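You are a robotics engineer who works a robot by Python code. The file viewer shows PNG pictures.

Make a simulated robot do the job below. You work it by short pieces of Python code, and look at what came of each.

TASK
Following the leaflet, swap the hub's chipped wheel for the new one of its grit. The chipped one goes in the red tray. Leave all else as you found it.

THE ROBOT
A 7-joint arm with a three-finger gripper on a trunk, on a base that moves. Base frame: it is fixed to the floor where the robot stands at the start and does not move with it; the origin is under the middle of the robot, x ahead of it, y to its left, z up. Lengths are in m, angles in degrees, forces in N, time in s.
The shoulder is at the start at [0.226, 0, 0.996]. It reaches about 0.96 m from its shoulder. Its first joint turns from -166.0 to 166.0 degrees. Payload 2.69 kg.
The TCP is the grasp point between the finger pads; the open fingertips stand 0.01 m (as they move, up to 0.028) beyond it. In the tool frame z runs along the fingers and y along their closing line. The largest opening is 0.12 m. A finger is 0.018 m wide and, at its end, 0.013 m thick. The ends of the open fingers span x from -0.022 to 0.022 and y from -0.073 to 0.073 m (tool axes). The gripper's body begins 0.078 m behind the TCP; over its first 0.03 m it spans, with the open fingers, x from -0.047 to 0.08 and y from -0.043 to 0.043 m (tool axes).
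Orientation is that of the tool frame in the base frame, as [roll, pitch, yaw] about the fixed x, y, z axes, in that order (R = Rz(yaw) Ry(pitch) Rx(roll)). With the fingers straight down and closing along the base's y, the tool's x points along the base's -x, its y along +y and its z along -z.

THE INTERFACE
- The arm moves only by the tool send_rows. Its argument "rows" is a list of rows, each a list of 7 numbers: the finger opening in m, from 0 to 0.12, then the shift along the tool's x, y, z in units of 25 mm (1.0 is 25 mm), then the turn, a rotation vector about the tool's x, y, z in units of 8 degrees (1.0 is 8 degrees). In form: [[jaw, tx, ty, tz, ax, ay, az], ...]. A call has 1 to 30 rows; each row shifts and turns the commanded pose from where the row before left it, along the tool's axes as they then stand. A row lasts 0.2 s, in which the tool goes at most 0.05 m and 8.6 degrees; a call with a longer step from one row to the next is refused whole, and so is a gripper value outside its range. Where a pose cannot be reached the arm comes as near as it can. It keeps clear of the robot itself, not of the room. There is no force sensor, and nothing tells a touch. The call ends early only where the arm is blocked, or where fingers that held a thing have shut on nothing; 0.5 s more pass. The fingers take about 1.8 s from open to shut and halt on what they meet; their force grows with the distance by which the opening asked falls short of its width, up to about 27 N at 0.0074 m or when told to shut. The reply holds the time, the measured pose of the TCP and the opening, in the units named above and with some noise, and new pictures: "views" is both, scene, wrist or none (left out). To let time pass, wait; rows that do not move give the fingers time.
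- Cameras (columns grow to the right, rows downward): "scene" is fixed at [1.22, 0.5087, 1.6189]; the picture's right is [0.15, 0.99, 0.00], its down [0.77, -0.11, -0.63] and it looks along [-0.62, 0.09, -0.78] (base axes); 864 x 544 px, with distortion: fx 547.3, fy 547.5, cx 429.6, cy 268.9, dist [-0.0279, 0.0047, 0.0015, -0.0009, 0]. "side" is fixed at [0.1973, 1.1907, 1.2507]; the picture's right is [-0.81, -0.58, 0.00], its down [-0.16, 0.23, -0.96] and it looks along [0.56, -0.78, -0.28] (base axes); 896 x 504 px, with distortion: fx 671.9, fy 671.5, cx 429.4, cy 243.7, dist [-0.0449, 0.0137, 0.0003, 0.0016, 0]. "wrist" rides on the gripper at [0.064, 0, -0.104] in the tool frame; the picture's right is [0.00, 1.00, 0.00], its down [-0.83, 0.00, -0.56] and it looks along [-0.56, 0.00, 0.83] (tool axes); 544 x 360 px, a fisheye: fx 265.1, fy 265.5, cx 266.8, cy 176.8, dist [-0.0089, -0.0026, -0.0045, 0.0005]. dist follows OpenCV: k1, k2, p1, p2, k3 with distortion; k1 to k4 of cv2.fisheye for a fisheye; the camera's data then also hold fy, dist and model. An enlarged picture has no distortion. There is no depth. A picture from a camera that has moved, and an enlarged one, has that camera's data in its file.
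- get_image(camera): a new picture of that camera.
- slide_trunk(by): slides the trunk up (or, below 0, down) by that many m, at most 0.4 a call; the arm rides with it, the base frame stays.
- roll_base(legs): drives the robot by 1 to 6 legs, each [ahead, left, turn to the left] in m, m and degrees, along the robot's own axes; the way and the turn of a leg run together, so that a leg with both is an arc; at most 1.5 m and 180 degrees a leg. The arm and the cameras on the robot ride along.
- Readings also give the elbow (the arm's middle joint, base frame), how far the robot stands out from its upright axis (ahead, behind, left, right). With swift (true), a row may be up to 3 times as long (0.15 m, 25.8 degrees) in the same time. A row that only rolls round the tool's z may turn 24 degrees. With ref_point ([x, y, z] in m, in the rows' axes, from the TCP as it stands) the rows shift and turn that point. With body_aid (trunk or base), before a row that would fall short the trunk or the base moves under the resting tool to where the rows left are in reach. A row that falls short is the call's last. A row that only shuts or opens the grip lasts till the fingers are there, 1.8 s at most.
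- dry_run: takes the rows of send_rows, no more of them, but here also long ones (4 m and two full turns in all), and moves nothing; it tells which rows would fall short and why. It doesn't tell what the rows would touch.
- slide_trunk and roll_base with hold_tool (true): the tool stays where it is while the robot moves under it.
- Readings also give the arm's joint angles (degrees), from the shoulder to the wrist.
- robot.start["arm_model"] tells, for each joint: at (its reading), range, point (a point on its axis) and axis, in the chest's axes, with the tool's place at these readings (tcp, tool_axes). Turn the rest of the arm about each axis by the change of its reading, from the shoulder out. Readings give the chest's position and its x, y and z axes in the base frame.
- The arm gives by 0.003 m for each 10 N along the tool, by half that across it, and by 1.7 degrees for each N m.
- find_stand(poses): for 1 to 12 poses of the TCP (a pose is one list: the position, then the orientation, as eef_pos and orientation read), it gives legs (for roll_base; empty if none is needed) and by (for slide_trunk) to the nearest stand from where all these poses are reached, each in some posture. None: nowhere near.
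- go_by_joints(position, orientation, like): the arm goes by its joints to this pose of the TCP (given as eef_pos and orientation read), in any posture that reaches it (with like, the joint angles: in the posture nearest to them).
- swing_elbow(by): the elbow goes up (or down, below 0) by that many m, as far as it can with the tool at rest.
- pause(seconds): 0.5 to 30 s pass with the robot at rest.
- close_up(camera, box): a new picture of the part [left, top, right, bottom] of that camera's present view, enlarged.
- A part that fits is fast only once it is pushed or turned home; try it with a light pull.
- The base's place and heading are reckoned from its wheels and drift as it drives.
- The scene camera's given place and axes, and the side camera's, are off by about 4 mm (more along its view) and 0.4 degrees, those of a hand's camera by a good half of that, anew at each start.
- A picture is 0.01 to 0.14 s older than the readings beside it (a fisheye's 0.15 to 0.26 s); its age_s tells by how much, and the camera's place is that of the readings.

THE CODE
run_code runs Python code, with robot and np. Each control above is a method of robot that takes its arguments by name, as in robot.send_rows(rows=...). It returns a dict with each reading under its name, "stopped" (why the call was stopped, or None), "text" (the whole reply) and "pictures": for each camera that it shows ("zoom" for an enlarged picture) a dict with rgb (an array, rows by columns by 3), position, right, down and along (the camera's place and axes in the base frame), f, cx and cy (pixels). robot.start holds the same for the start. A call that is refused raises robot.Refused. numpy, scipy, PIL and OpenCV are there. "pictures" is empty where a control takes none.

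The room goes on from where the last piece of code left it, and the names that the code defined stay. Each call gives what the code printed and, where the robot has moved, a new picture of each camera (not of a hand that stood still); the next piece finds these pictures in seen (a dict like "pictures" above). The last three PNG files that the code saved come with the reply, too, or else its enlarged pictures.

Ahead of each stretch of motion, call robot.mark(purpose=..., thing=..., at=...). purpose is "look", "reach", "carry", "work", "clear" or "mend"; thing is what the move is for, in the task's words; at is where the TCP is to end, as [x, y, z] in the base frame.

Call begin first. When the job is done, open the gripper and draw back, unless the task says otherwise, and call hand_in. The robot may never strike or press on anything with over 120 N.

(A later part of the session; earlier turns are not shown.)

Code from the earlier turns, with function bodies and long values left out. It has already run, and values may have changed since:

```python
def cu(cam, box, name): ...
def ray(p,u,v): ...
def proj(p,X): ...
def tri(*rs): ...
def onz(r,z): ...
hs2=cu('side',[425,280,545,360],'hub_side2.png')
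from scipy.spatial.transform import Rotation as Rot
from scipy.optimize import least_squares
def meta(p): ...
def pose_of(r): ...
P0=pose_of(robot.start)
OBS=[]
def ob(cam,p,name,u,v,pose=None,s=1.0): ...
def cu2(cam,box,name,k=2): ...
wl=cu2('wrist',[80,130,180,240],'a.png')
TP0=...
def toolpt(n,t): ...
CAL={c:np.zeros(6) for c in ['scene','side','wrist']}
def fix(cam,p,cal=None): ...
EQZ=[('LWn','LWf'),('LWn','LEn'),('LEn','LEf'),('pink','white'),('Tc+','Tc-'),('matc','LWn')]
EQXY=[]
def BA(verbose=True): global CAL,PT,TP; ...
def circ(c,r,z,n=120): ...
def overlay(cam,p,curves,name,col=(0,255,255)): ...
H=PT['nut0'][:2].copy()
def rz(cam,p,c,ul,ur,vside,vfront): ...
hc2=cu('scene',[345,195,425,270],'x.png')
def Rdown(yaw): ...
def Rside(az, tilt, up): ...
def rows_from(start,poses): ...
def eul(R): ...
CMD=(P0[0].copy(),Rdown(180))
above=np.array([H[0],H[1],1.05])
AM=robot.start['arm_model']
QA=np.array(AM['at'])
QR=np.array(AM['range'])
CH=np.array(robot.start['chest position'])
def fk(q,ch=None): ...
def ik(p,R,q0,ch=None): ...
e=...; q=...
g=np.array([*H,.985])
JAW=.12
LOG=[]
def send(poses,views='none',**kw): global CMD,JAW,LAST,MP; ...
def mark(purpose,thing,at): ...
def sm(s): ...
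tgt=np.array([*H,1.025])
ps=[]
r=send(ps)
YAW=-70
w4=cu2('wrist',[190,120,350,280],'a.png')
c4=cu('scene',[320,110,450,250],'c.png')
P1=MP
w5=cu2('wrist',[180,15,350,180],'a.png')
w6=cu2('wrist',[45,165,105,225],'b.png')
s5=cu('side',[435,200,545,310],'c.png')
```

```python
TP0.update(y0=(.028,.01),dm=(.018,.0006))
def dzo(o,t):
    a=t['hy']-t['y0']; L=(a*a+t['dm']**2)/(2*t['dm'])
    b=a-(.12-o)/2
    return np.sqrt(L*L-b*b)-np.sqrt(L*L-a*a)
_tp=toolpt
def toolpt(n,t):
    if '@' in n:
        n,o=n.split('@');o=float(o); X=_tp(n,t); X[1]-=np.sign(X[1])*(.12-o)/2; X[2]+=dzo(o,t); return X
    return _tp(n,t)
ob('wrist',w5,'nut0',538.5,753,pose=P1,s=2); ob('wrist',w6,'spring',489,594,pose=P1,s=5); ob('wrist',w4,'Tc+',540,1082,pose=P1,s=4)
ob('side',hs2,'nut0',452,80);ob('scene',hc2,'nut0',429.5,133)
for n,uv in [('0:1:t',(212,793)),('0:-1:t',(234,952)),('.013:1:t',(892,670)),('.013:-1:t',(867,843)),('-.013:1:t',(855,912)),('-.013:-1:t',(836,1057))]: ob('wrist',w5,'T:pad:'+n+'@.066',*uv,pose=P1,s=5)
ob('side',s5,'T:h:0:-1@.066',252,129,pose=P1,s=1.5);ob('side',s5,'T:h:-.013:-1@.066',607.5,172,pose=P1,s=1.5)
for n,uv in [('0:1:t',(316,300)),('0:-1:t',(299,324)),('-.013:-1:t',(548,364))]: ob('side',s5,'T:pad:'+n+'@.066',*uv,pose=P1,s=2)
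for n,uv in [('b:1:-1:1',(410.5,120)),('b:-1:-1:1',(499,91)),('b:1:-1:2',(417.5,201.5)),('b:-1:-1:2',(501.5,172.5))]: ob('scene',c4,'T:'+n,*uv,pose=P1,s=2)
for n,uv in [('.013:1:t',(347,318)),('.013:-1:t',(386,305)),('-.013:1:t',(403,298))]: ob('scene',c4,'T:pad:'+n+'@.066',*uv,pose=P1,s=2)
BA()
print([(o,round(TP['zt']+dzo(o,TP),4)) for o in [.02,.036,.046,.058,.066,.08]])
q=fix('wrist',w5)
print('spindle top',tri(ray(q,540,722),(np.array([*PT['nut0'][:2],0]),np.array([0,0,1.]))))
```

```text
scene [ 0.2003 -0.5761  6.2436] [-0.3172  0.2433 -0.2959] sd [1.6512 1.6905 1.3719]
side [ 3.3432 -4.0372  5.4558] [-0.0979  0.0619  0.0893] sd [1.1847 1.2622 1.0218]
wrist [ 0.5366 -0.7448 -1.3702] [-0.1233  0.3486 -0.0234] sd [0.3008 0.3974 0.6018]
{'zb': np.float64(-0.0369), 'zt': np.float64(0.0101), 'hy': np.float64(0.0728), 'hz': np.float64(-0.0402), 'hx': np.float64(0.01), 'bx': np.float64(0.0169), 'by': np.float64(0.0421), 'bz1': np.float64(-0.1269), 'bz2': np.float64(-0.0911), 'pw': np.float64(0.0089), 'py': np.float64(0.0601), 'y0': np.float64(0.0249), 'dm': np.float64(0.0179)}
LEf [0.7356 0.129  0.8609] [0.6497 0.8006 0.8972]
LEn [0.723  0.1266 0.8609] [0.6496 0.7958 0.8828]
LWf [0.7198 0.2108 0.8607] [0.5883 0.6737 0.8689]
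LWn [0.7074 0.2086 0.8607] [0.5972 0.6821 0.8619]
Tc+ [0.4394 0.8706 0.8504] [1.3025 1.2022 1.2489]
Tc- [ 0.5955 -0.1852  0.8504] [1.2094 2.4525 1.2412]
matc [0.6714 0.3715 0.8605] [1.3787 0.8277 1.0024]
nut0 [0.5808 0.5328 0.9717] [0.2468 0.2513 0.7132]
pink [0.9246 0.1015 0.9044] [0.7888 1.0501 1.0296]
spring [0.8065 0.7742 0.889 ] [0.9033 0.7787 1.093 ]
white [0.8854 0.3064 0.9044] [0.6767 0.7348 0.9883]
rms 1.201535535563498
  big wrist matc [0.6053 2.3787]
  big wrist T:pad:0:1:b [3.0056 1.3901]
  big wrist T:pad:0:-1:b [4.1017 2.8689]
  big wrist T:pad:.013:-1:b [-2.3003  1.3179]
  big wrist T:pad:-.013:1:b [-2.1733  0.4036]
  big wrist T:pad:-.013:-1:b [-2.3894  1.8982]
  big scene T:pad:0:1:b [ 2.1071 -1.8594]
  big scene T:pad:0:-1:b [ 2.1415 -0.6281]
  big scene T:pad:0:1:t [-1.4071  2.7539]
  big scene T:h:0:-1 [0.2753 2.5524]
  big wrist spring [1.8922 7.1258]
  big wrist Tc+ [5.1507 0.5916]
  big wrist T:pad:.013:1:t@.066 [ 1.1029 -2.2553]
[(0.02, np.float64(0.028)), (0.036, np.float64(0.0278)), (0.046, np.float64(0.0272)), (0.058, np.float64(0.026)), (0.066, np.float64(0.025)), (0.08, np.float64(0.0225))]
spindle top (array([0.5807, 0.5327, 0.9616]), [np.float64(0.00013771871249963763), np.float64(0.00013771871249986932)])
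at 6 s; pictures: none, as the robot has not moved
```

```python
for P,w in [(P0,wl),(P1,w5),(P1,seen['wrist'])]:
    print(P[1].T@(w['position']-P[0]), (P[1].T@np.stack([w['right'],w['down'],w['along']],1)).T.ravel())
print(fk(np.array(LAST['joint angles']),np.array(LAST['chest position']))[:2], MP)
def BA(verbose=True,sp=.0004,sr=.15):
    global CAL,PT,TP,DP
    names=sorted({o['name'] for o in OBS if not o['name'].startswith('T:')})
    X0=[PT[n] if n in PT else tri(*[ray(o['p'],*o['uv']) for o in OBS if o['name']==n])[0] for n in names]
    tk=list(TP0); pk=list(dict.fromkeys(id(o['pose']) for o in OBS if o['pose'] is not None))
    n1=18+len(tk); n2=n1+6*len(pk)
    x0=np.concatenate([np.zeros(18),[TP0[k][0] for k in tk],np.zeros(6*len(pk)),np.ravel(X0)])
    sig=np.array([.004,.004,.007]+[np.radians(.4)]*3); sig=np.concatenate([sig,sig,sig*.55])*0.75
    def un(x):
        return dict(scene=x[:6],side=x[6:12],wrist=x[12:18]),dict(zip(tk,x[18:n1])),dict(zip(names,x[n2:].reshape(-1,3))),dict(zip(pk,x[n1:n2].reshape(-1,6)))
    def res(x):
        cal,t,pt,dp=un(x); r=[]
        dR={k:Rot.from_rotvec(v[3:]).as_matrix() for k,v in dp.items()}
        for o in OBS:
            P=o['pose']
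            if o['name'].startswith('T:'):
                X=P[1]@toolpt(o['name'],t)
                X=P[0]+X if o['cam']=='wrist' else P[0]+dp[id(P)][:3]+dR[id(P)]@X
            else:
                X=pt[o['name']]
                if o['cam']=='wrist': X=P[0]+dR[id(P)].T@(X-P[0]-dp[id(P)][:3])
            r+=list((proj(fix(o['cam'],o['p'],cal),X)[0]-o['uv'])/o['s'])
        r+=list(x[:18]/sig)+[(t[k]-TP0[k][0])/TP0[k][1] for k in tk]
        for v in dp.values(): r+=list(v[:3]/sp)+list(v[3:]/np.radians(sr))
        r+=[(pt[a][2]-pt[b][2])/.0004 for a,b in EQZ]
        for a,b in EQXY: r+=list((pt[a][:2]-pt[b][:2])/.0003)
        return np.array(r)
    s=least_squares(res,x0,x_scale=1e-3,loss='soft_l1',max_nfev=25)
    CAL,TP,PT,DP=un(s.x)
    cov=np.linalg.inv(s.jac.T@s.jac); sd=un(np.sqrt(np.diag(cov)))
    if verbose:
        for c in CAL: print(c,CAL[c][:3]*1e3,np.degrees(CAL[c][3:]),'sd',sd[0][c][:3]*1e3)
        print({k:float(round(v,4)) for k,v in TP.items()})
        for v in DP.values(): print('dp',v[:3]*1e3,np.degrees(v[3:]))
        for n in names: print(n,PT[n],sd[2][n]*1e3)
        r=res(s.x)[:2*len(OBS)].reshape(-1,2)
        print('rms',np.sqrt((r**2).mean()))
        for o,e in zip(OBS,r):
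            if np.abs(e).max()>2: print('  big',o['cam'],o['name'],e)
BA()
```

```text
[ 0.0643 -0.0007 -0.1041] [ 0.0053  1.     -0.0007 -0.8313  0.004  -0.5559 -0.5559  0.0037  0.8313]
[ 0.0632 -0.0004 -0.1033] [ 0.0041  1.     -0.0021 -0.83    0.0022 -0.5579 -0.5578  0.004   0.83  ]
[ 0.0632 -0.0004 -0.1033] [ 0.0041  1.     -0.0021 -0.83    0.0022 -0.5579 -0.5578  0.004   0.83  ]
(array([0.5794, 0.5333, 1.0251]), array([[ 0.3449, -0.9386,  0.0028],
       [-0.9386, -0.3449, -0.0016],
       [ 0.0025, -0.0021, -1.    ]])) (array([0.5796, 0.5335, 1.0257]), array([[ 0.3437, -0.9391,  0.0067],
       [-0.9391, -0.3437, -0.0031],
       [ 0.0052, -0.0052, -1.    ]]))
scene [0.0695 0.0465 5.6782] [-0.3042  0.2311 -0.2004] sd [2.0303 2.0513 2.0959]
side [ 1.8232 -3.6858  5.1636] [-0.1002  0.1732 -0.0055] sd [1.7323 1.4103 1.8456]
wrist [ 0.701  -0.375  -1.4492] [ 0.0713  0.3073 -0.0877] sd [0.3878 0.408  0.6191]
{'zb': -0.037, 'zt': 0.0101, 'hy': 0.0728, 'hz': -0.0402, 'hx': 0.01, 'bx': 0.017, 'by': 0.0422, 'bz1': -0.1268, 'bz2': -0.0911, 'pw': 0.0089, 'py': 0.0601, 'y0': 0.0246, 'dm': 0.0179}
dp [0.0092 0.102  0.3723] [ 0.0543 -0.1261 -0.2196]
dp [ 0.0078 -0.0606 -0.4161] [0.2874 0.0022 0.5593]
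LEf [0.735  0.1279 0.8606] [0.9654 1.0876 1.1252]
LEn [0.7224 0.1255 0.8606] [0.9563 1.0807 1.1092]
LWf [0.7194 0.2098 0.8604] [0.8686 0.919  1.0877]
LWn [0.7069 0.2077 0.8604] [0.8621 0.9166 1.0825]
Tc+ [0.4407 0.8702 0.8508] [1.4808 1.5645 1.3097]
Tc- [ 0.5941 -0.186   0.8508] [1.5884 2.7124 1.3063]
matc [0.6712 0.3708 0.8601] [1.431  0.9765 1.1921]
nut0 [0.5808 0.5326 0.9713] [0.4482 0.4891 0.8569]
pink [0.9243 0.1001 0.9038] [1.2275 1.3767 1.3005]
spring [0.8063 0.774  0.8879] [1.0969 1.1155 1.2054]
white [0.8852 0.3054 0.9038] [1.0537 0.9832 1.2529]
rms 0.9314011904013824
  big wrist matc [0.6871 2.0297]
  big wrist T:pad:0:1:b [2.4984 0.9249]
  big wrist T:pad:0:-1:b [3.5515 2.704 ]
  big wrist T:pad:.013:-1:b [-2.4363  1.5561]
  big wrist T:pad:-.013:1:b [-2.2296  0.608 ]
  big wrist T:pad:-.013:-1:b [-2.4445  2.3412]
  big scene T:pad:0:1:b [ 2.3572 -1.9505]
  big scene T:pad:0:-1:b [ 2.2494 -0.7633]
  big scene T:pad:0:1:t [-0.9662  2.8651]
  big scene T:h:0:-1 [0.5618 2.4896]
at 6 s; pictures: none, as the robot has not moved
```

```python
H=PT['nut0'][:2].copy()
def line(p,R=None,j=None,n=5,start=None,ease=True):
    p0,R0,j0=start if start is not None else (CMD[0],CMD[1],JAW)
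    R=R0 if R is None else R; j=j0 if j is None else j; p=np.array(p,float)
    rv=Rot.from_matrix(R0.T@R).as_rotvec(); out=[]
    for i in range(1,n+1):
        s=sm(i/n) if ease else i/n
        out.append((p0+(p-p0)*s,R0@Rot.from_rotvec(rv*s).as_matrix(),j))
    return out
def campose():
    w=robot.get_image(camera='wrist')['pictures']['wrist']
    M=np.stack([w['right'],w['down'],w['along']],1)
    R=Rot.from_matrix(M@MT.T).as_matrix()
    return (w['position']-R@PTC,R)
MT=Rot.from_matrix((P0[1].T@np.stack([wl['right'],wl['down'],wl['along']],1)+P1[1].T@np.stack([w5['right'],w5['down'],w5['along']],1))/2).as_matrix()
PTC=np.array([.06375,-.00055,-.1037])
CP=[]
def chk():
    c=campose(); CP.append((CMD,MP,c)); print('  cam-derived',c[0],'err',(c[0]-CMD[0])*1e3,np.degrees(Rot.from_matrix(c[1]@CMD[1].T).as_rotvec()).round(2)); return c
chk()
HC=H+np.array([.0004,.0002])
g=np.array([*HC,.984])
mark('reach','nut',g)
ps=line(g,n=5); ps.append((g,CMD[1],0.0))
send(ps); chk()
n0=cu('side',[425,270,545,350],'a.png')
mark('work','nut',g)
ps=[(g+[0,0,.003*a/360],Rdown(YAW+a),0.0) for a in np.cumsum([4]+[8.6-.1]*12+[4])]
send(ps); YAW+=110; chk()
n1=cu('side',[425,270,545,350],'b.png')
```

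```text
cam-derived [0.5792 0.5341 1.0253] err [-1.2538  0.3338  0.3398] [-0.13 -0.32  0.06]
t 9.0 pos [0.5809 0.5339 0.9828] err mm [-0.3084  1.1185 -1.2   ] rot err [ 0.07 -0.19  0.4 ] open 0.0454 q [-29.2, 117.3, -102.1, 52.3, -61.5, 97.5, 150.3] elbow [0.4903, 0.1886, 1.1535] chest [0.1261, -0.0004, 0.9957]
  cam-derived [0.5804 0.534  0.9835] err [-0.8301  1.1712 -0.4857] [ 0.07 -0.4   0.22]
t 12.2 pos [0.5813 0.5342 0.9833] err mm [ 0.0916  1.4185 -1.6167] rot err [ 0.27 -0.17 -0.1 ] open 0.0448 q [-28.6, 112.8, -92.4, 52.1, -70.4, 101.7, 42.5] elbow [0.5012, 0.1915, 1.1351] chest [0.1262, -0.0004, 0.9956]
  cam-derived [0.5815 0.5329 0.9836] err [ 0.2514  0.0808 -1.2976] [ 0.26 -0.11 -0.22]
at 12 s; pictures: scene, wrist, side, a.png, b.png
```

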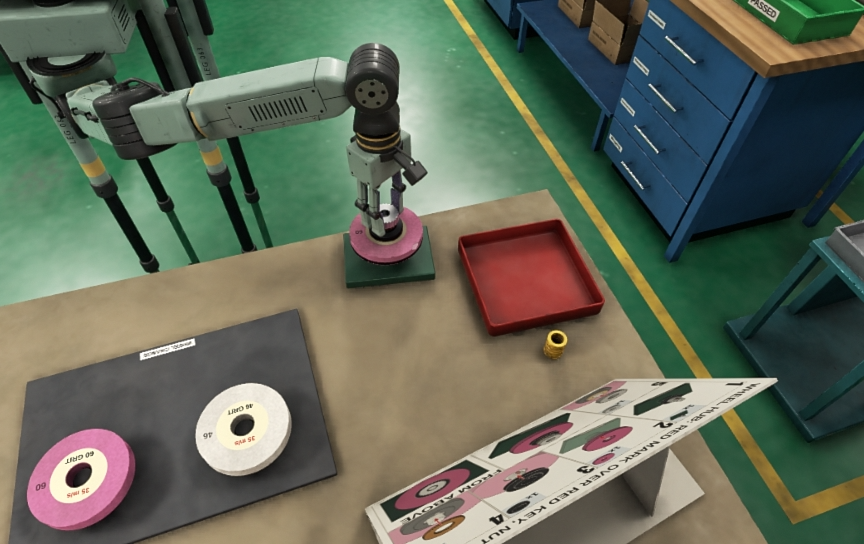

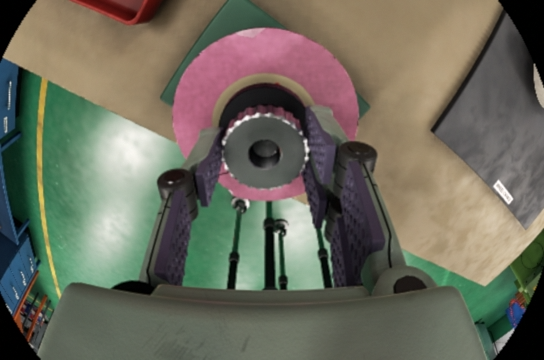

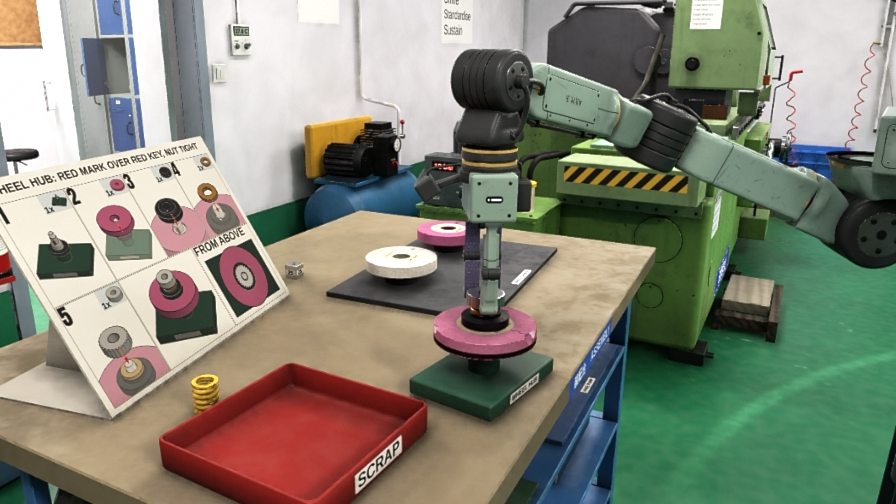

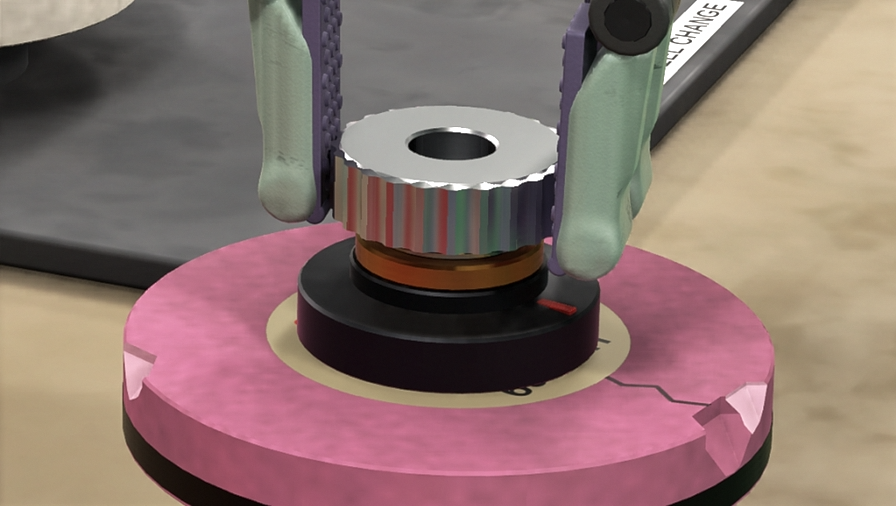

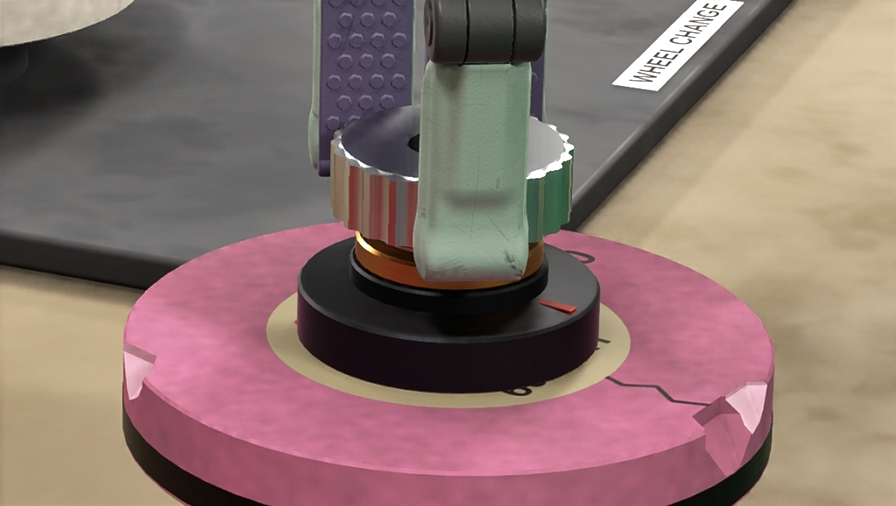

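```python
def turn(to,dz=0.0,j=None,step=20.):
    # pure rolls with the rise folded into the gentle first/last rows and a middle one
    global YAW
    j=JAW if j is None else j; p=CMD[0].copy(); sg=np.sign(to-YAW); tot=abs(to-YAW)
    n=int(np.ceil((tot-16)/step)); st=[8]+[(tot-16)/n]*n+[8]
    out=[];y=YAW
    for i,s in enumerate(st):
        y+=sg*s
        if i in (0,len(st)-1): p=p+[0,0,dz/2]
        out.append((p.copy(),Rdown(y),j))
    YAW=to; return out
def rows_from(start,poses):
    p,R=start; out=[]
    for q,S,j in poses:
        v=np.concatenate([R.T@(q-p)/.025,np.degrees(Rot.from_matrix(R.T@S).as_rotvec())/8]); v[np.abs(v)<1e-7]=0
        out.append([float(j)]+list(map(float,v))); p,R=q,S
    return out
mark('work','nut',CMD[0]+[0,0,.0005])
send(turn(248,.0005)); chk(); print(LAST['text'].split('\n')[6])
n2=cu('side',[425,270,545,350],'a.png')
w7=cu2('wrist',[200,85,330,215],'b.png',1)
```

```text
t 15.1 pos [0.582  0.532  0.9844] err mm [ 0.7916 -0.7815 -1.0167] rot err [0.  0.  0.3] open 0.0448 q [-28.8, 107.6, -81.8, 52.1, -80.7, 107.0, -164.7] elbow [0.5106, 0.1954, 1.111] chest [0.1262, -0.0005, 0.9956]
  cam-derived [0.5818 0.5328 0.9851] err [ 0.5709  0.0055 -0.3402] [-0.03 -0.02  0.31]
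joints allow a turn about the tool's z of: [340.0, 0.0]
at 15 s; pictures: scene, wrist, side, a.png, b.png
```

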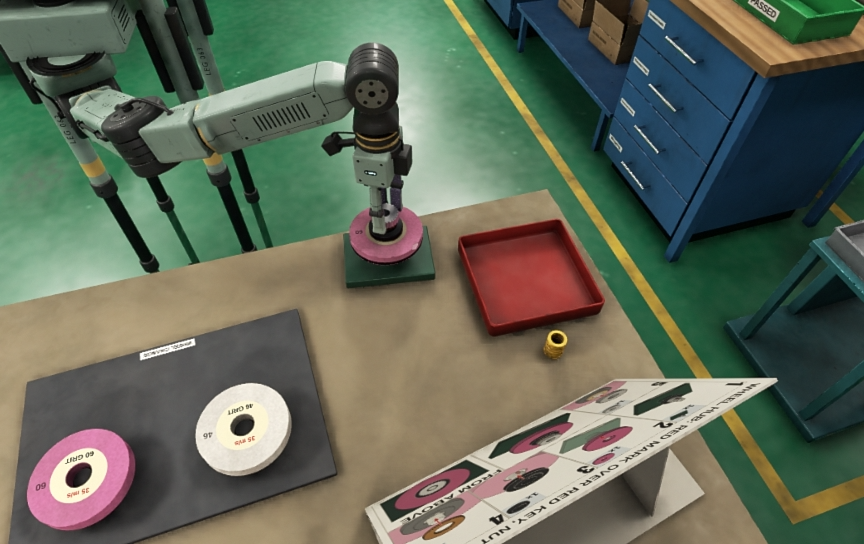

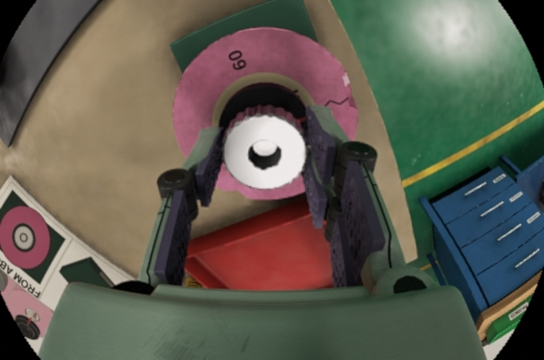

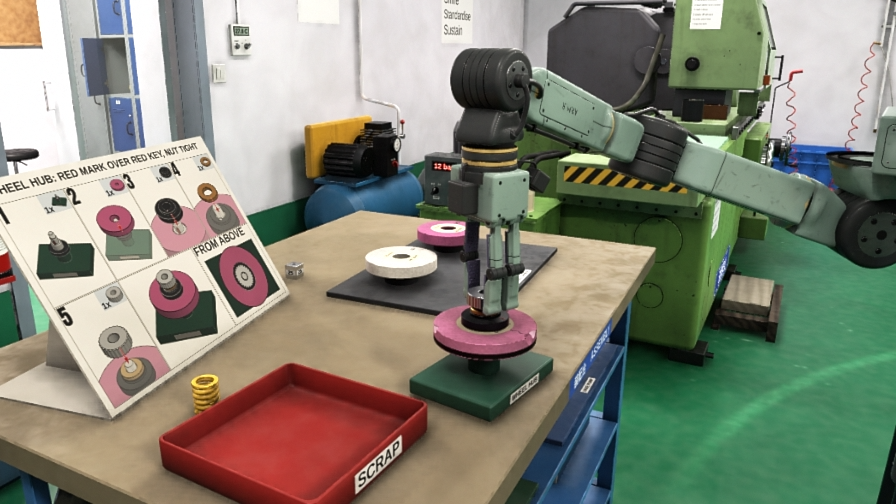

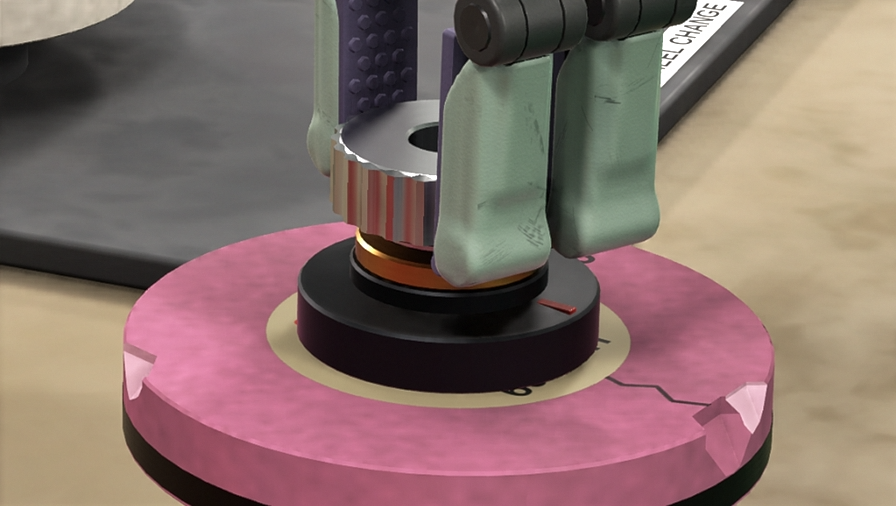

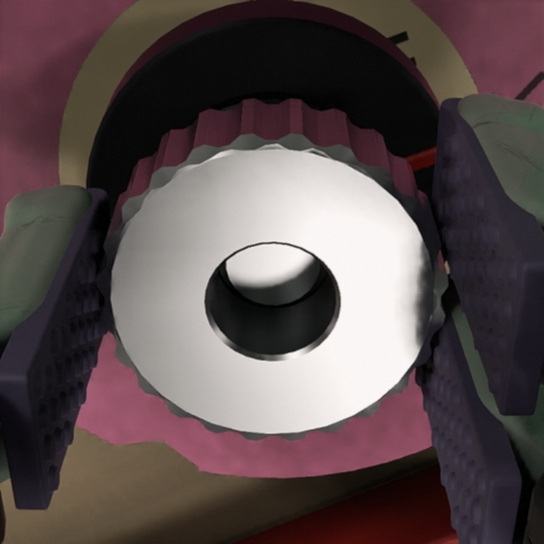

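```python
TURNED=318
mark('work','nut',CMD[0]+[0,0,.003])
ps=[(CMD[0].copy(),CMD[1],.058)]+turn(-80,0.0,j=.058,step=23.)
ps.append((ps[-1][0],ps[-1][1],0.0))
send(ps); c0=chk()
send(turn(248,.003)); c1_=chk(); TURNED+=328
n3=cu('side',[425,270,545,350],'a.png')
w8=cu2('wrist',[200,85,330,215],'b.png',1)
```

```text
t 20.2 pos [0.5813 0.534  0.9849] err mm [ 0.0916  1.2185 -0.5167] rot err [ 0.31 -0.05 -0.2 ] open 0.0454 q [-29.1, 117.2, -101.4, 52.1, -61.8, 97.8, 160.6] elbow [0.4915, 0.1889, 1.1548] chest [0.1262, -0.0004, 0.9957]
  cam-derived [0.5824 0.5332 0.986 ] err [1.233  0.4185 0.6071] [ 0.33 -0.19 -0.1 ]
t 24.2 pos [0.5809 0.5338 0.9862] err mm [-0.3084  1.0185 -2.2167] rot err [ 0.33 -0.24  0.3 ] open 0.0454 q [-28.8, 107.6, -81.3, 52.1, -81.2, 107.1, -164.6] elbow [0.5054, 0.1944, 1.1127] chest [0.1262, -0.0003, 0.9956]
  cam-derived [0.5804 0.5332 0.9869] err [-0.7933  0.4256 -1.5197] [ 0.26 -0.32  0.32]
at 24 s; pictures: scene, wrist, side, a.png, b.png
```

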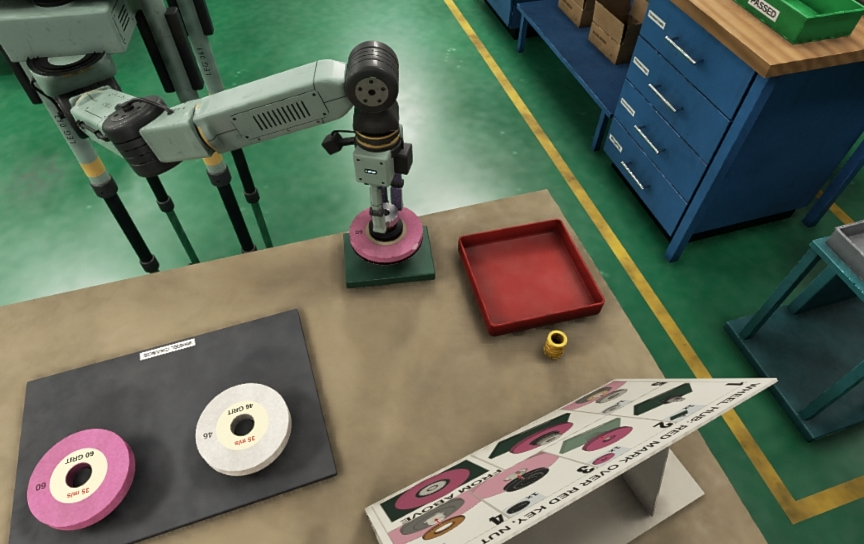

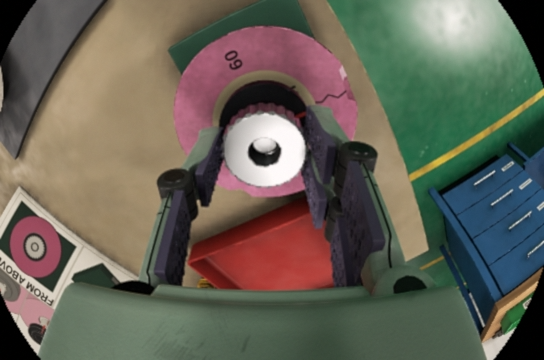

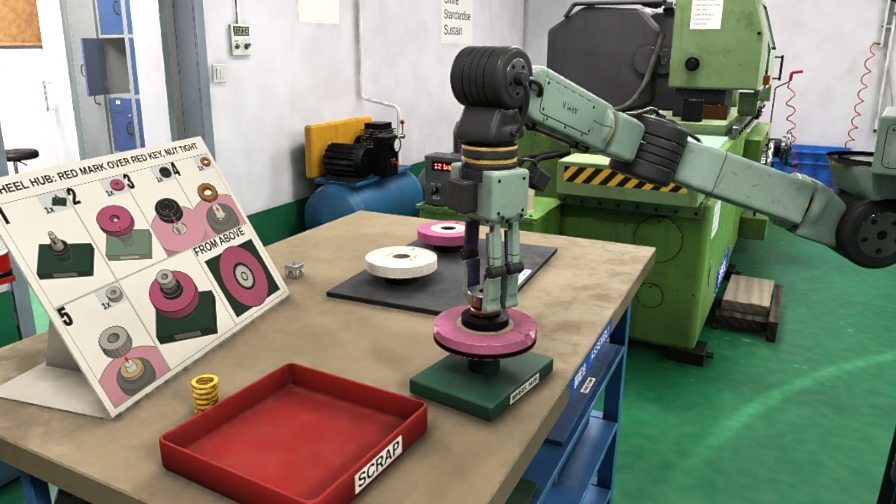

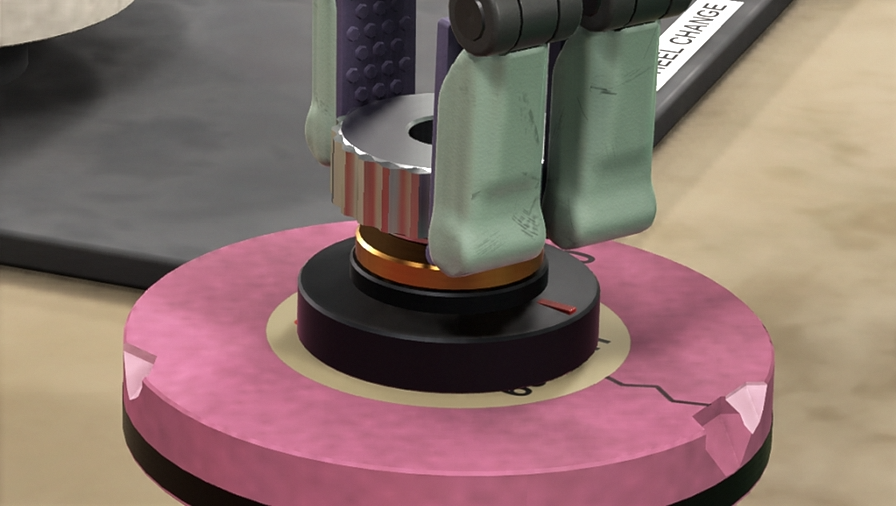

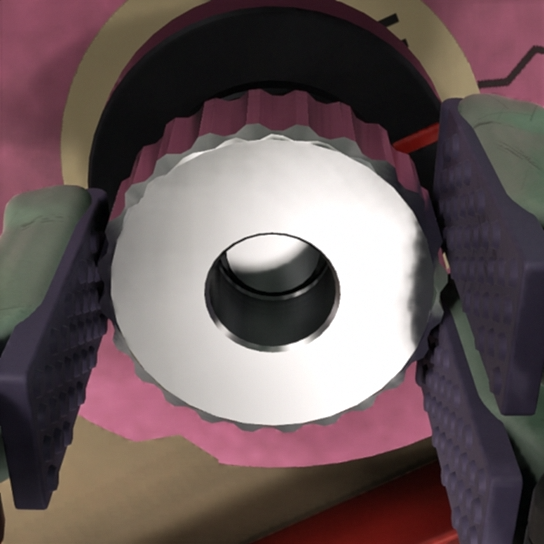

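```python
def wtool(p):
    # wrist picture re-expressed in the tool frame
    q=dict(p); q['position']=PTC.copy(); q['right'],q['down'],q['along']=MT.T; return fix('wrist',q)
def fitcirc(q,uv,r=None,z=None,c0=None):
    uv=np.array(uv,float)
    def f(x):
        zz=x[2] if z is None else z; rr=x[3] if r is None else r
        P=np.array([onz(ray(q,*a),zz) for a in uv])
        return np.concatenate([np.linalg.norm(P[:,:2]-x[:2],axis=1)-rr,[(x[2]-zz),(x[3]-rr)]])
    s=least_squares(f,c0,x_scale=1e-3); return s.x,np.abs(s.fun).max()*1e3
print(onz(ray(wtool(w7),273,302),.0115),onz(ray(wtool(w8),272.5,293),.0115))
print(onz(ray(fix('wrist',w7),273,302),.9731),onz(ray(fix('wrist',w8),272.5,293),.9749))
mark('work','nut',CMD[0]+[0,0,.003])
ps=[(CMD[0].copy(),CMD[1],.058)]+turn(-80,-.0005,j=.058,step=23.)
ps.append((ps[-1][0],ps[-1][1],0.0))
send(ps); c0=chk()
n3b=cu('side',[425,270,545,350],'c.png')
send(turn(120,.003)); c1_=chk(); TURNED+=200
n4=cu('side',[425,270,545,350],'a.png')
w9=cu2('wrist',[200,85,330,215],'b.png',1)
```

```text
[0.0002 0.0005 0.0115] [0.0015 0.0004 0.0115]
[0.5814 0.533  0.9731] [0.5797 0.5323 0.9749]
t 29.8 pos [0.581  0.5341 0.9888] err mm [-0.2084  1.3185  0.8833] rot err [ 0.05 -0.3  -0.2 ] open 0.0454 q [-29.5, 116.9, -100.7, 51.4, -62.8, 98.7, 160.7] elbow [0.4911, 0.1899, 1.1507] chest [0.1261, -0.0005, 0.9957]
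  cam-derived [0.5817 0.5337 0.9886] err [0.4915 0.9581 0.7075] [ 0.01 -0.43 -0.22]
t 32.6 pos [0.5809 0.5311 0.9895] err mm [-0.3084 -1.6815 -1.4167] rot err [-0.01  0.22 -0.2 ] open 0.0454 q [-29.1, 110.1, -86.2, 51.2, -76.2, 105.5, -37.1] elbow [0.5005, 0.194, 1.1212] chest [0.1263, -0.0004, 0.9956]
  cam-derived [0.5799 0.5327 0.9899] err [-1.296  -0.1086 -1.0051] [-0.15  0.24 -0.21]
at 33 s; pictures: scene, wrist, side, c.png, a.png, b.png
```

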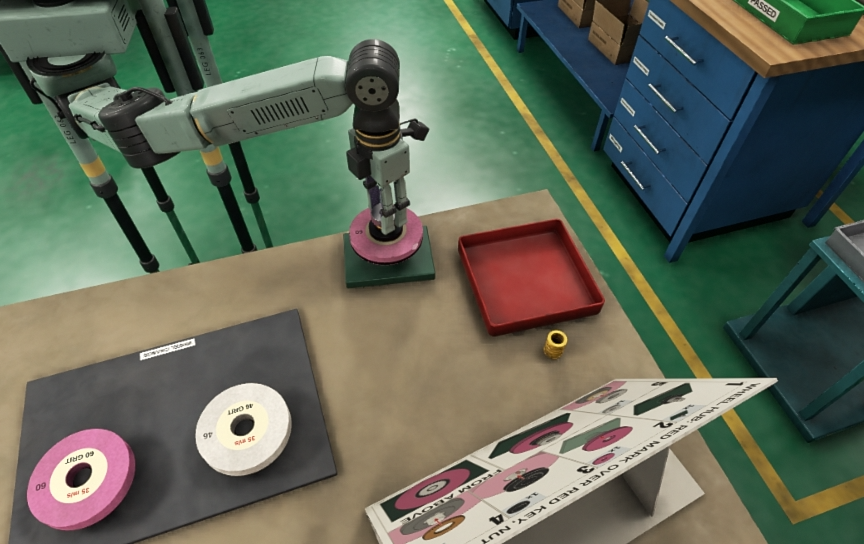

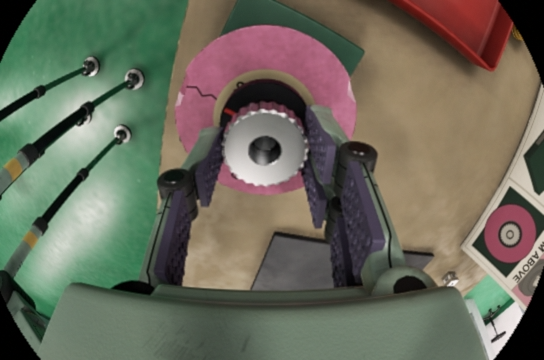

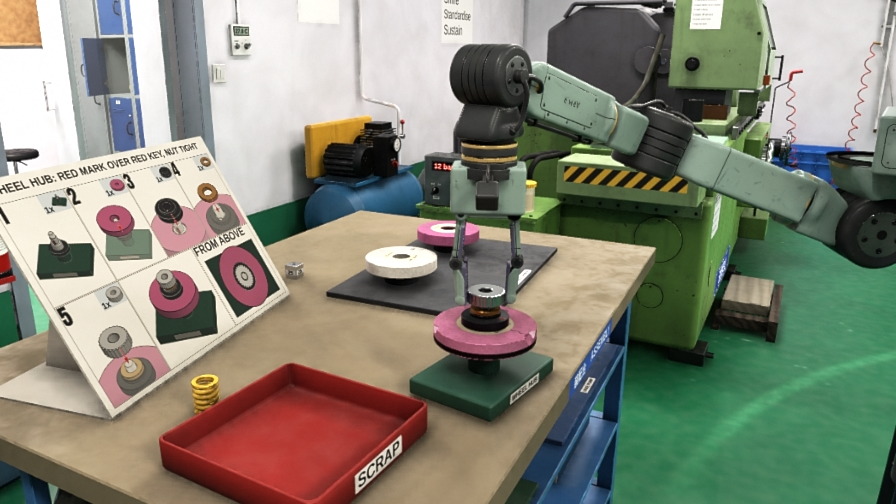

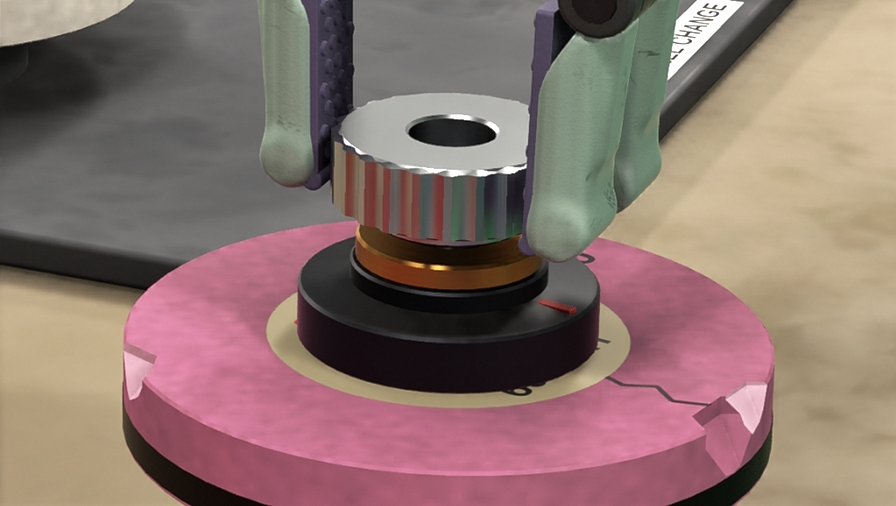

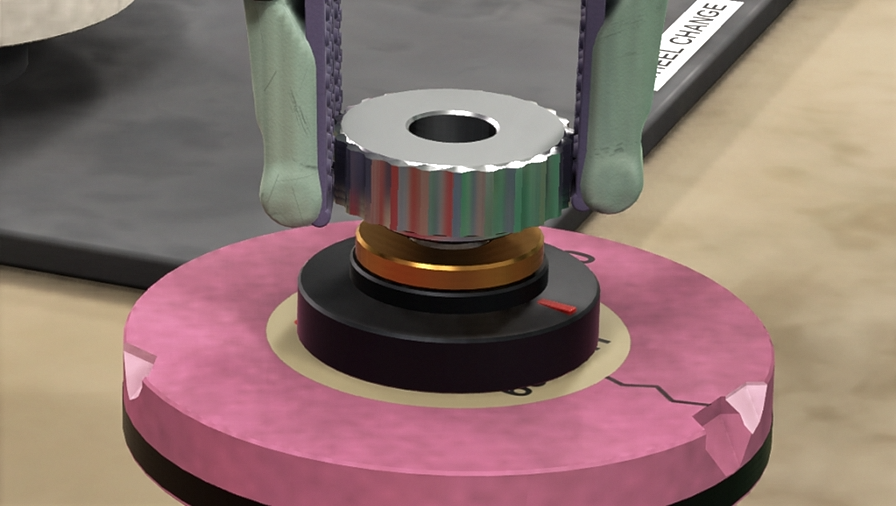

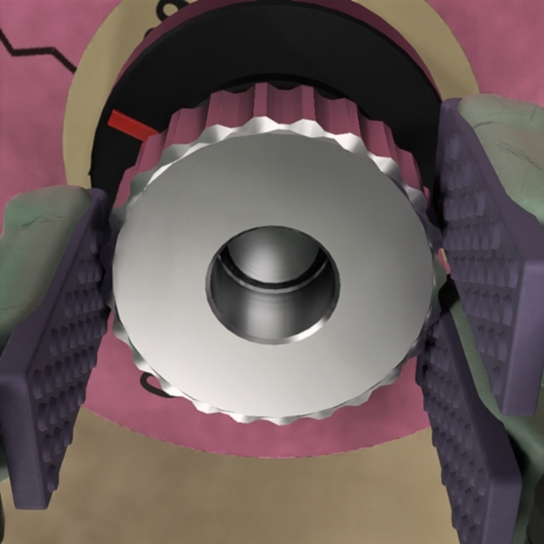

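```python
mark('work','nut',CMD[0]+[0,0,.0012])
send(turn(248,.0012)); c1_=chk(); TURNED+=128
n5=cu('side',[425,270,545,350],'a.png')
w10=cu2('wrist',[200,85,330,215],'b.png',1)
```

```text
t 34.5 pos [0.5824 0.533  0.9898] err mm [ 1.1916  0.2185 -2.3167] rot err [-0.17 -0.15  0.  ] open 0.0454 q [-29.4, 107.8, -81.3, 51.1, -81.3, 107.7, -164.8] elbow [0.5078, 0.2008, 1.1139] chest [0.1264, -0.0003, 0.9956]
  cam-derived [0.5812 0.5325 0.9896] err [ 0.0386 -0.2538 -2.4946] [-0.18 -0.26  0.09]
at 34 s; pictures: scene, wrist, side, a.png, b.png
```

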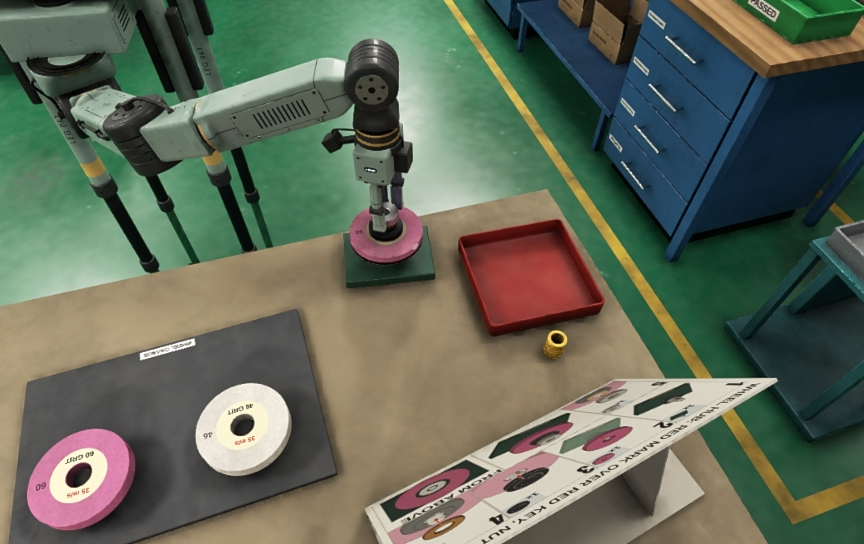

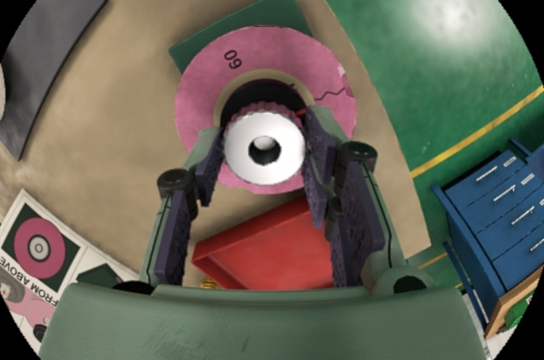

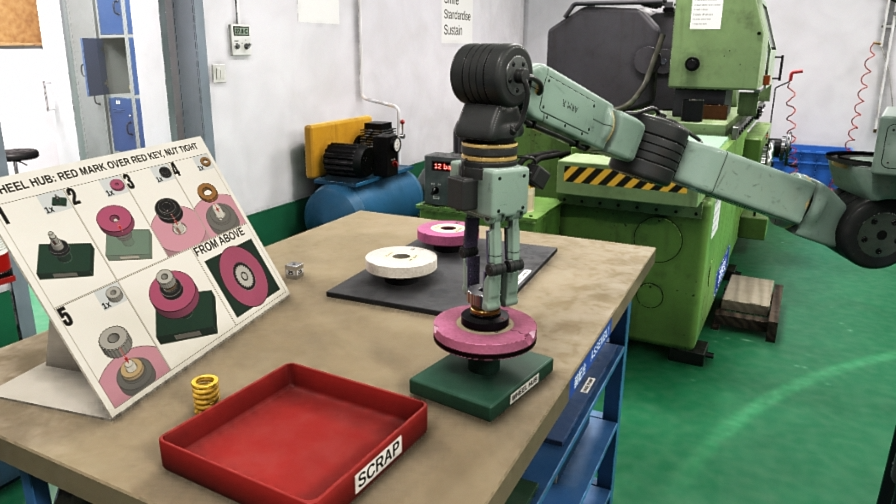

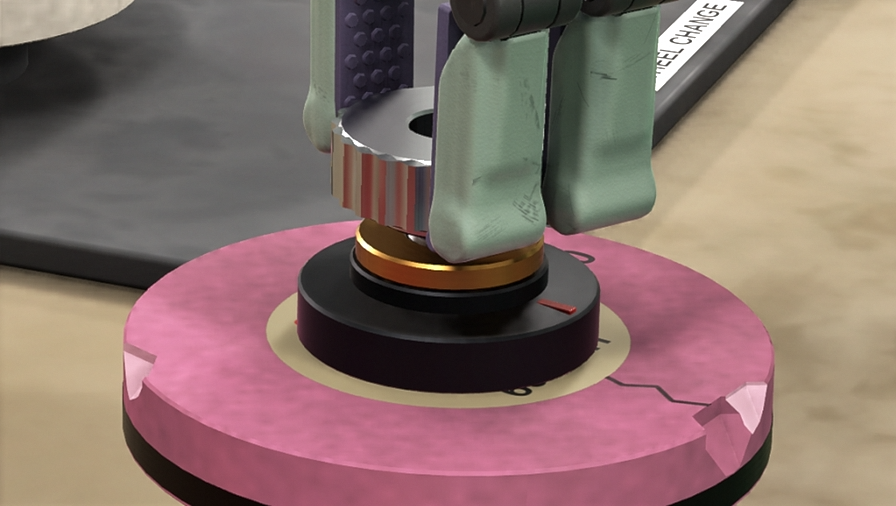

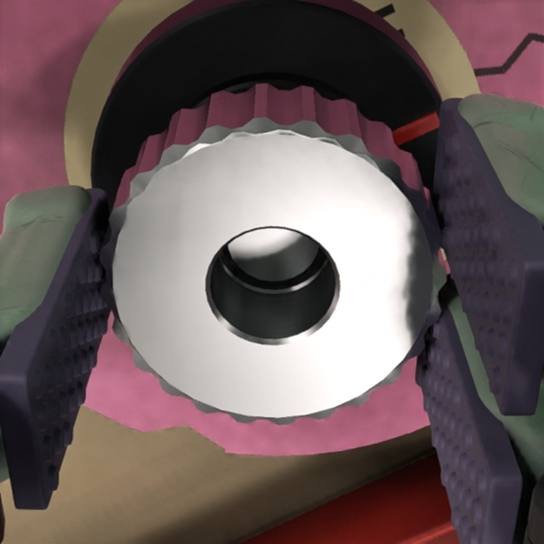

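```python
mark('work','nut',[*HC,.991])
ps=[(CMD[0]-[0,0,.002],CMD[1],0.0),(CMD[0]-[0,0,.002],CMD[1],.058)]
sv=CMD; CMD=(ps[-1][0],CMD[1]); ps+=turn(-80,-.003,j=.058,step=23.); CMD=sv
ps.append((ps[-1][0],ps[-1][1],0.0))
send(ps); c0=chk()
n5b=cu('side',[425,270,545,350],'c.png')
send(turn(120,.0038)); c1_=chk(); TURNED+=200
n6=cu('side',[425,270,545,350],'a.png')
w11=cu2('wrist',[200,85,330,215],'b.png',1)
```

```text
t 39.7 pos [0.5822 0.5334 0.9866] err mm [ 0.9916  0.6185 -0.5167] rot err [ 0.05 -0.3  -0.3 ] open 0.0454 q [-29.5, 116.7, -100.5, 51.4, -63.0, 98.7, 160.7] elbow [0.4891, 0.1887, 1.1541] chest [0.1261, -0.0004, 0.9957]
  cam-derived [0.5808 0.5335 0.9885] err [-0.3997  0.7522  1.3341] [ 0.   -0.27 -0.21]
t 42.7 pos [0.5813 0.5313 0.9873] err mm [ 0.0916 -1.4815 -3.6167] rot err [-0.27  0.07  0.1 ] open 0.0454 q [-29.3, 110.0, -86.3, 50.9, -76.4, 105.6, -37.4] elbow [0.501, 0.1944, 1.1223] chest [0.1262, -0.0007, 0.9956]
  cam-derived [0.5809 0.5319 0.9879] err [-0.3181 -0.8663 -3.0507] [-0.39  0.19  0.08]
at 43 s; pictures: scene, wrist, side, c.png, a.png, b.png
```

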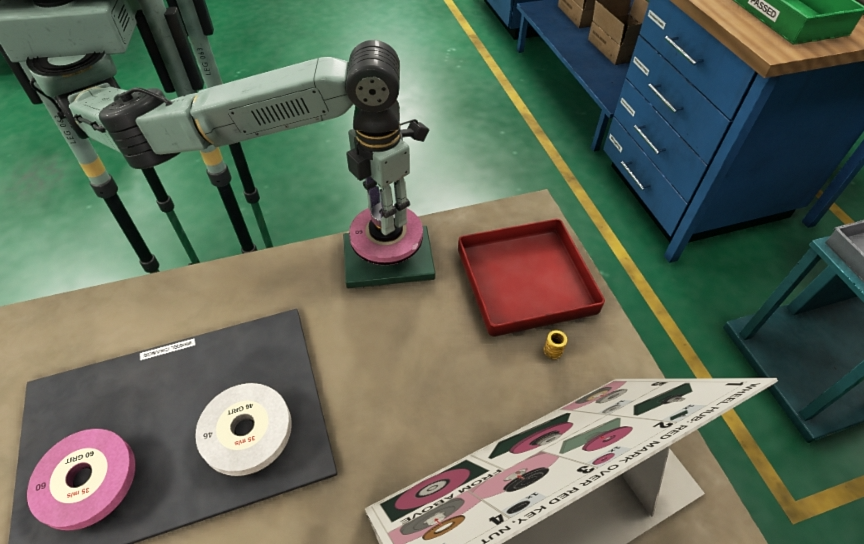

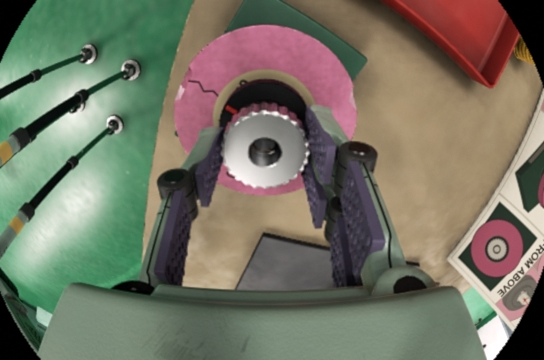

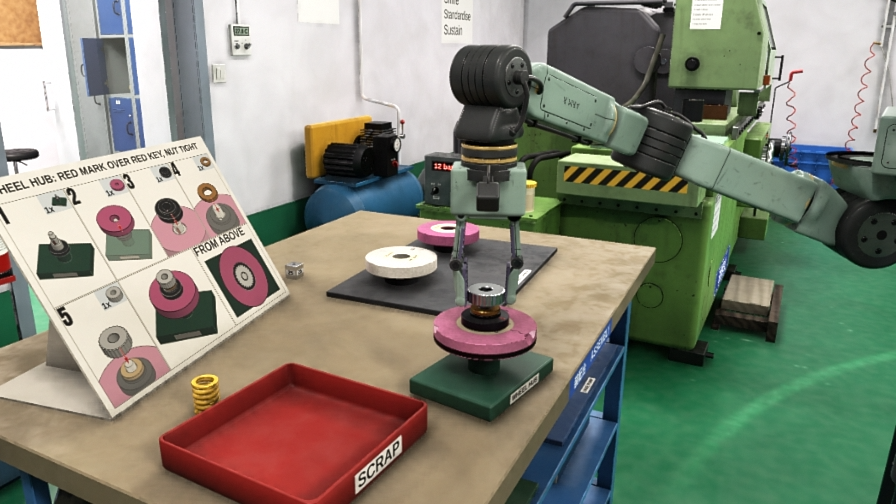

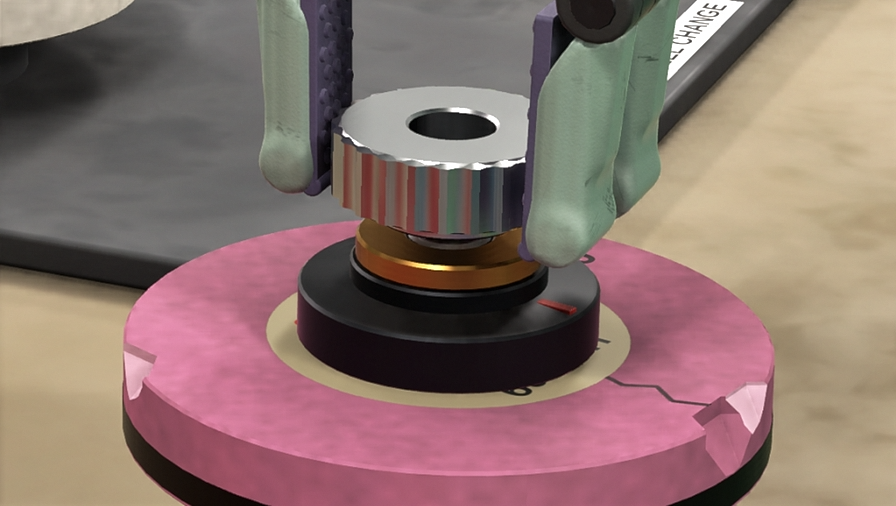

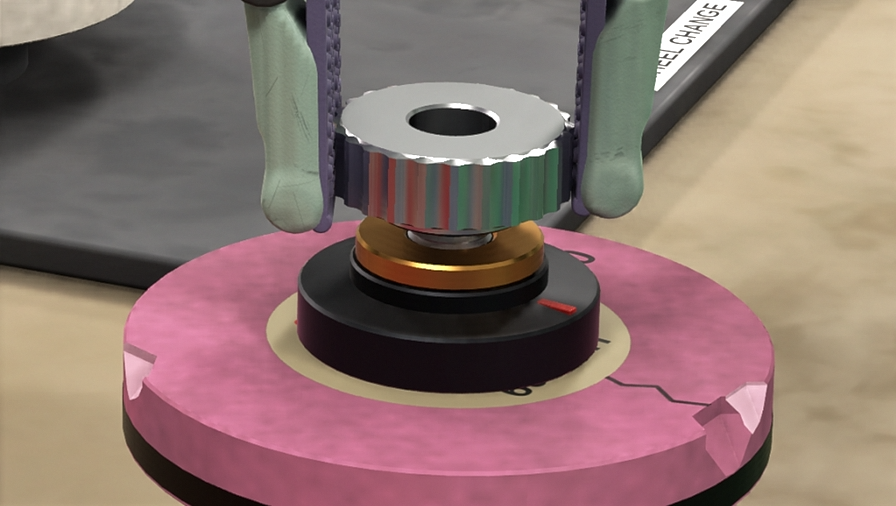

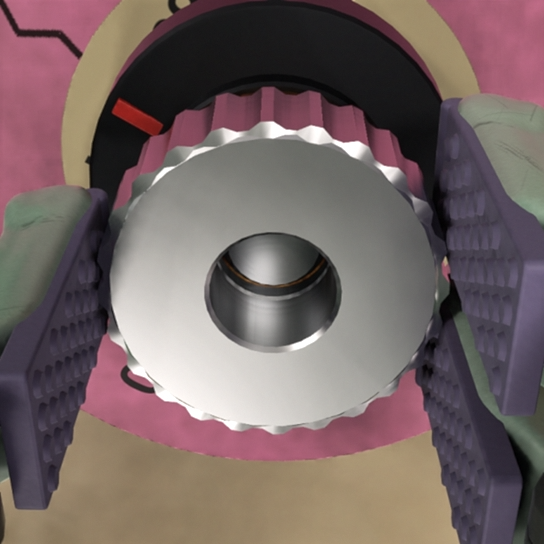

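```python
mark('work','nut',CMD[0])
send(turn(250,.0)); c1_=chk(); TURNED+=130
n7=cu('side',[425,270,545,350],'a.png')
```

```text
t 44.6 pos [0.5831 0.5337 0.9891] err mm [ 1.8916  0.9185 -1.8167] rot err [ 0.12 -0.26  0.2 ] open 0.0454 q [-29.2, 107.7, -81.1, 51.5, -81.5, 107.5, -166.7] elbow [0.5053, 0.1979, 1.1095] chest [0.1264, -0.0003, 0.9956]
  cam-derived [0.5806 0.5338 0.9879] err [-0.6461  1.0028 -3.0276] [ 0.15 -0.35  0.06]
at 45 s; pictures: scene, wrist, side, a.png
```

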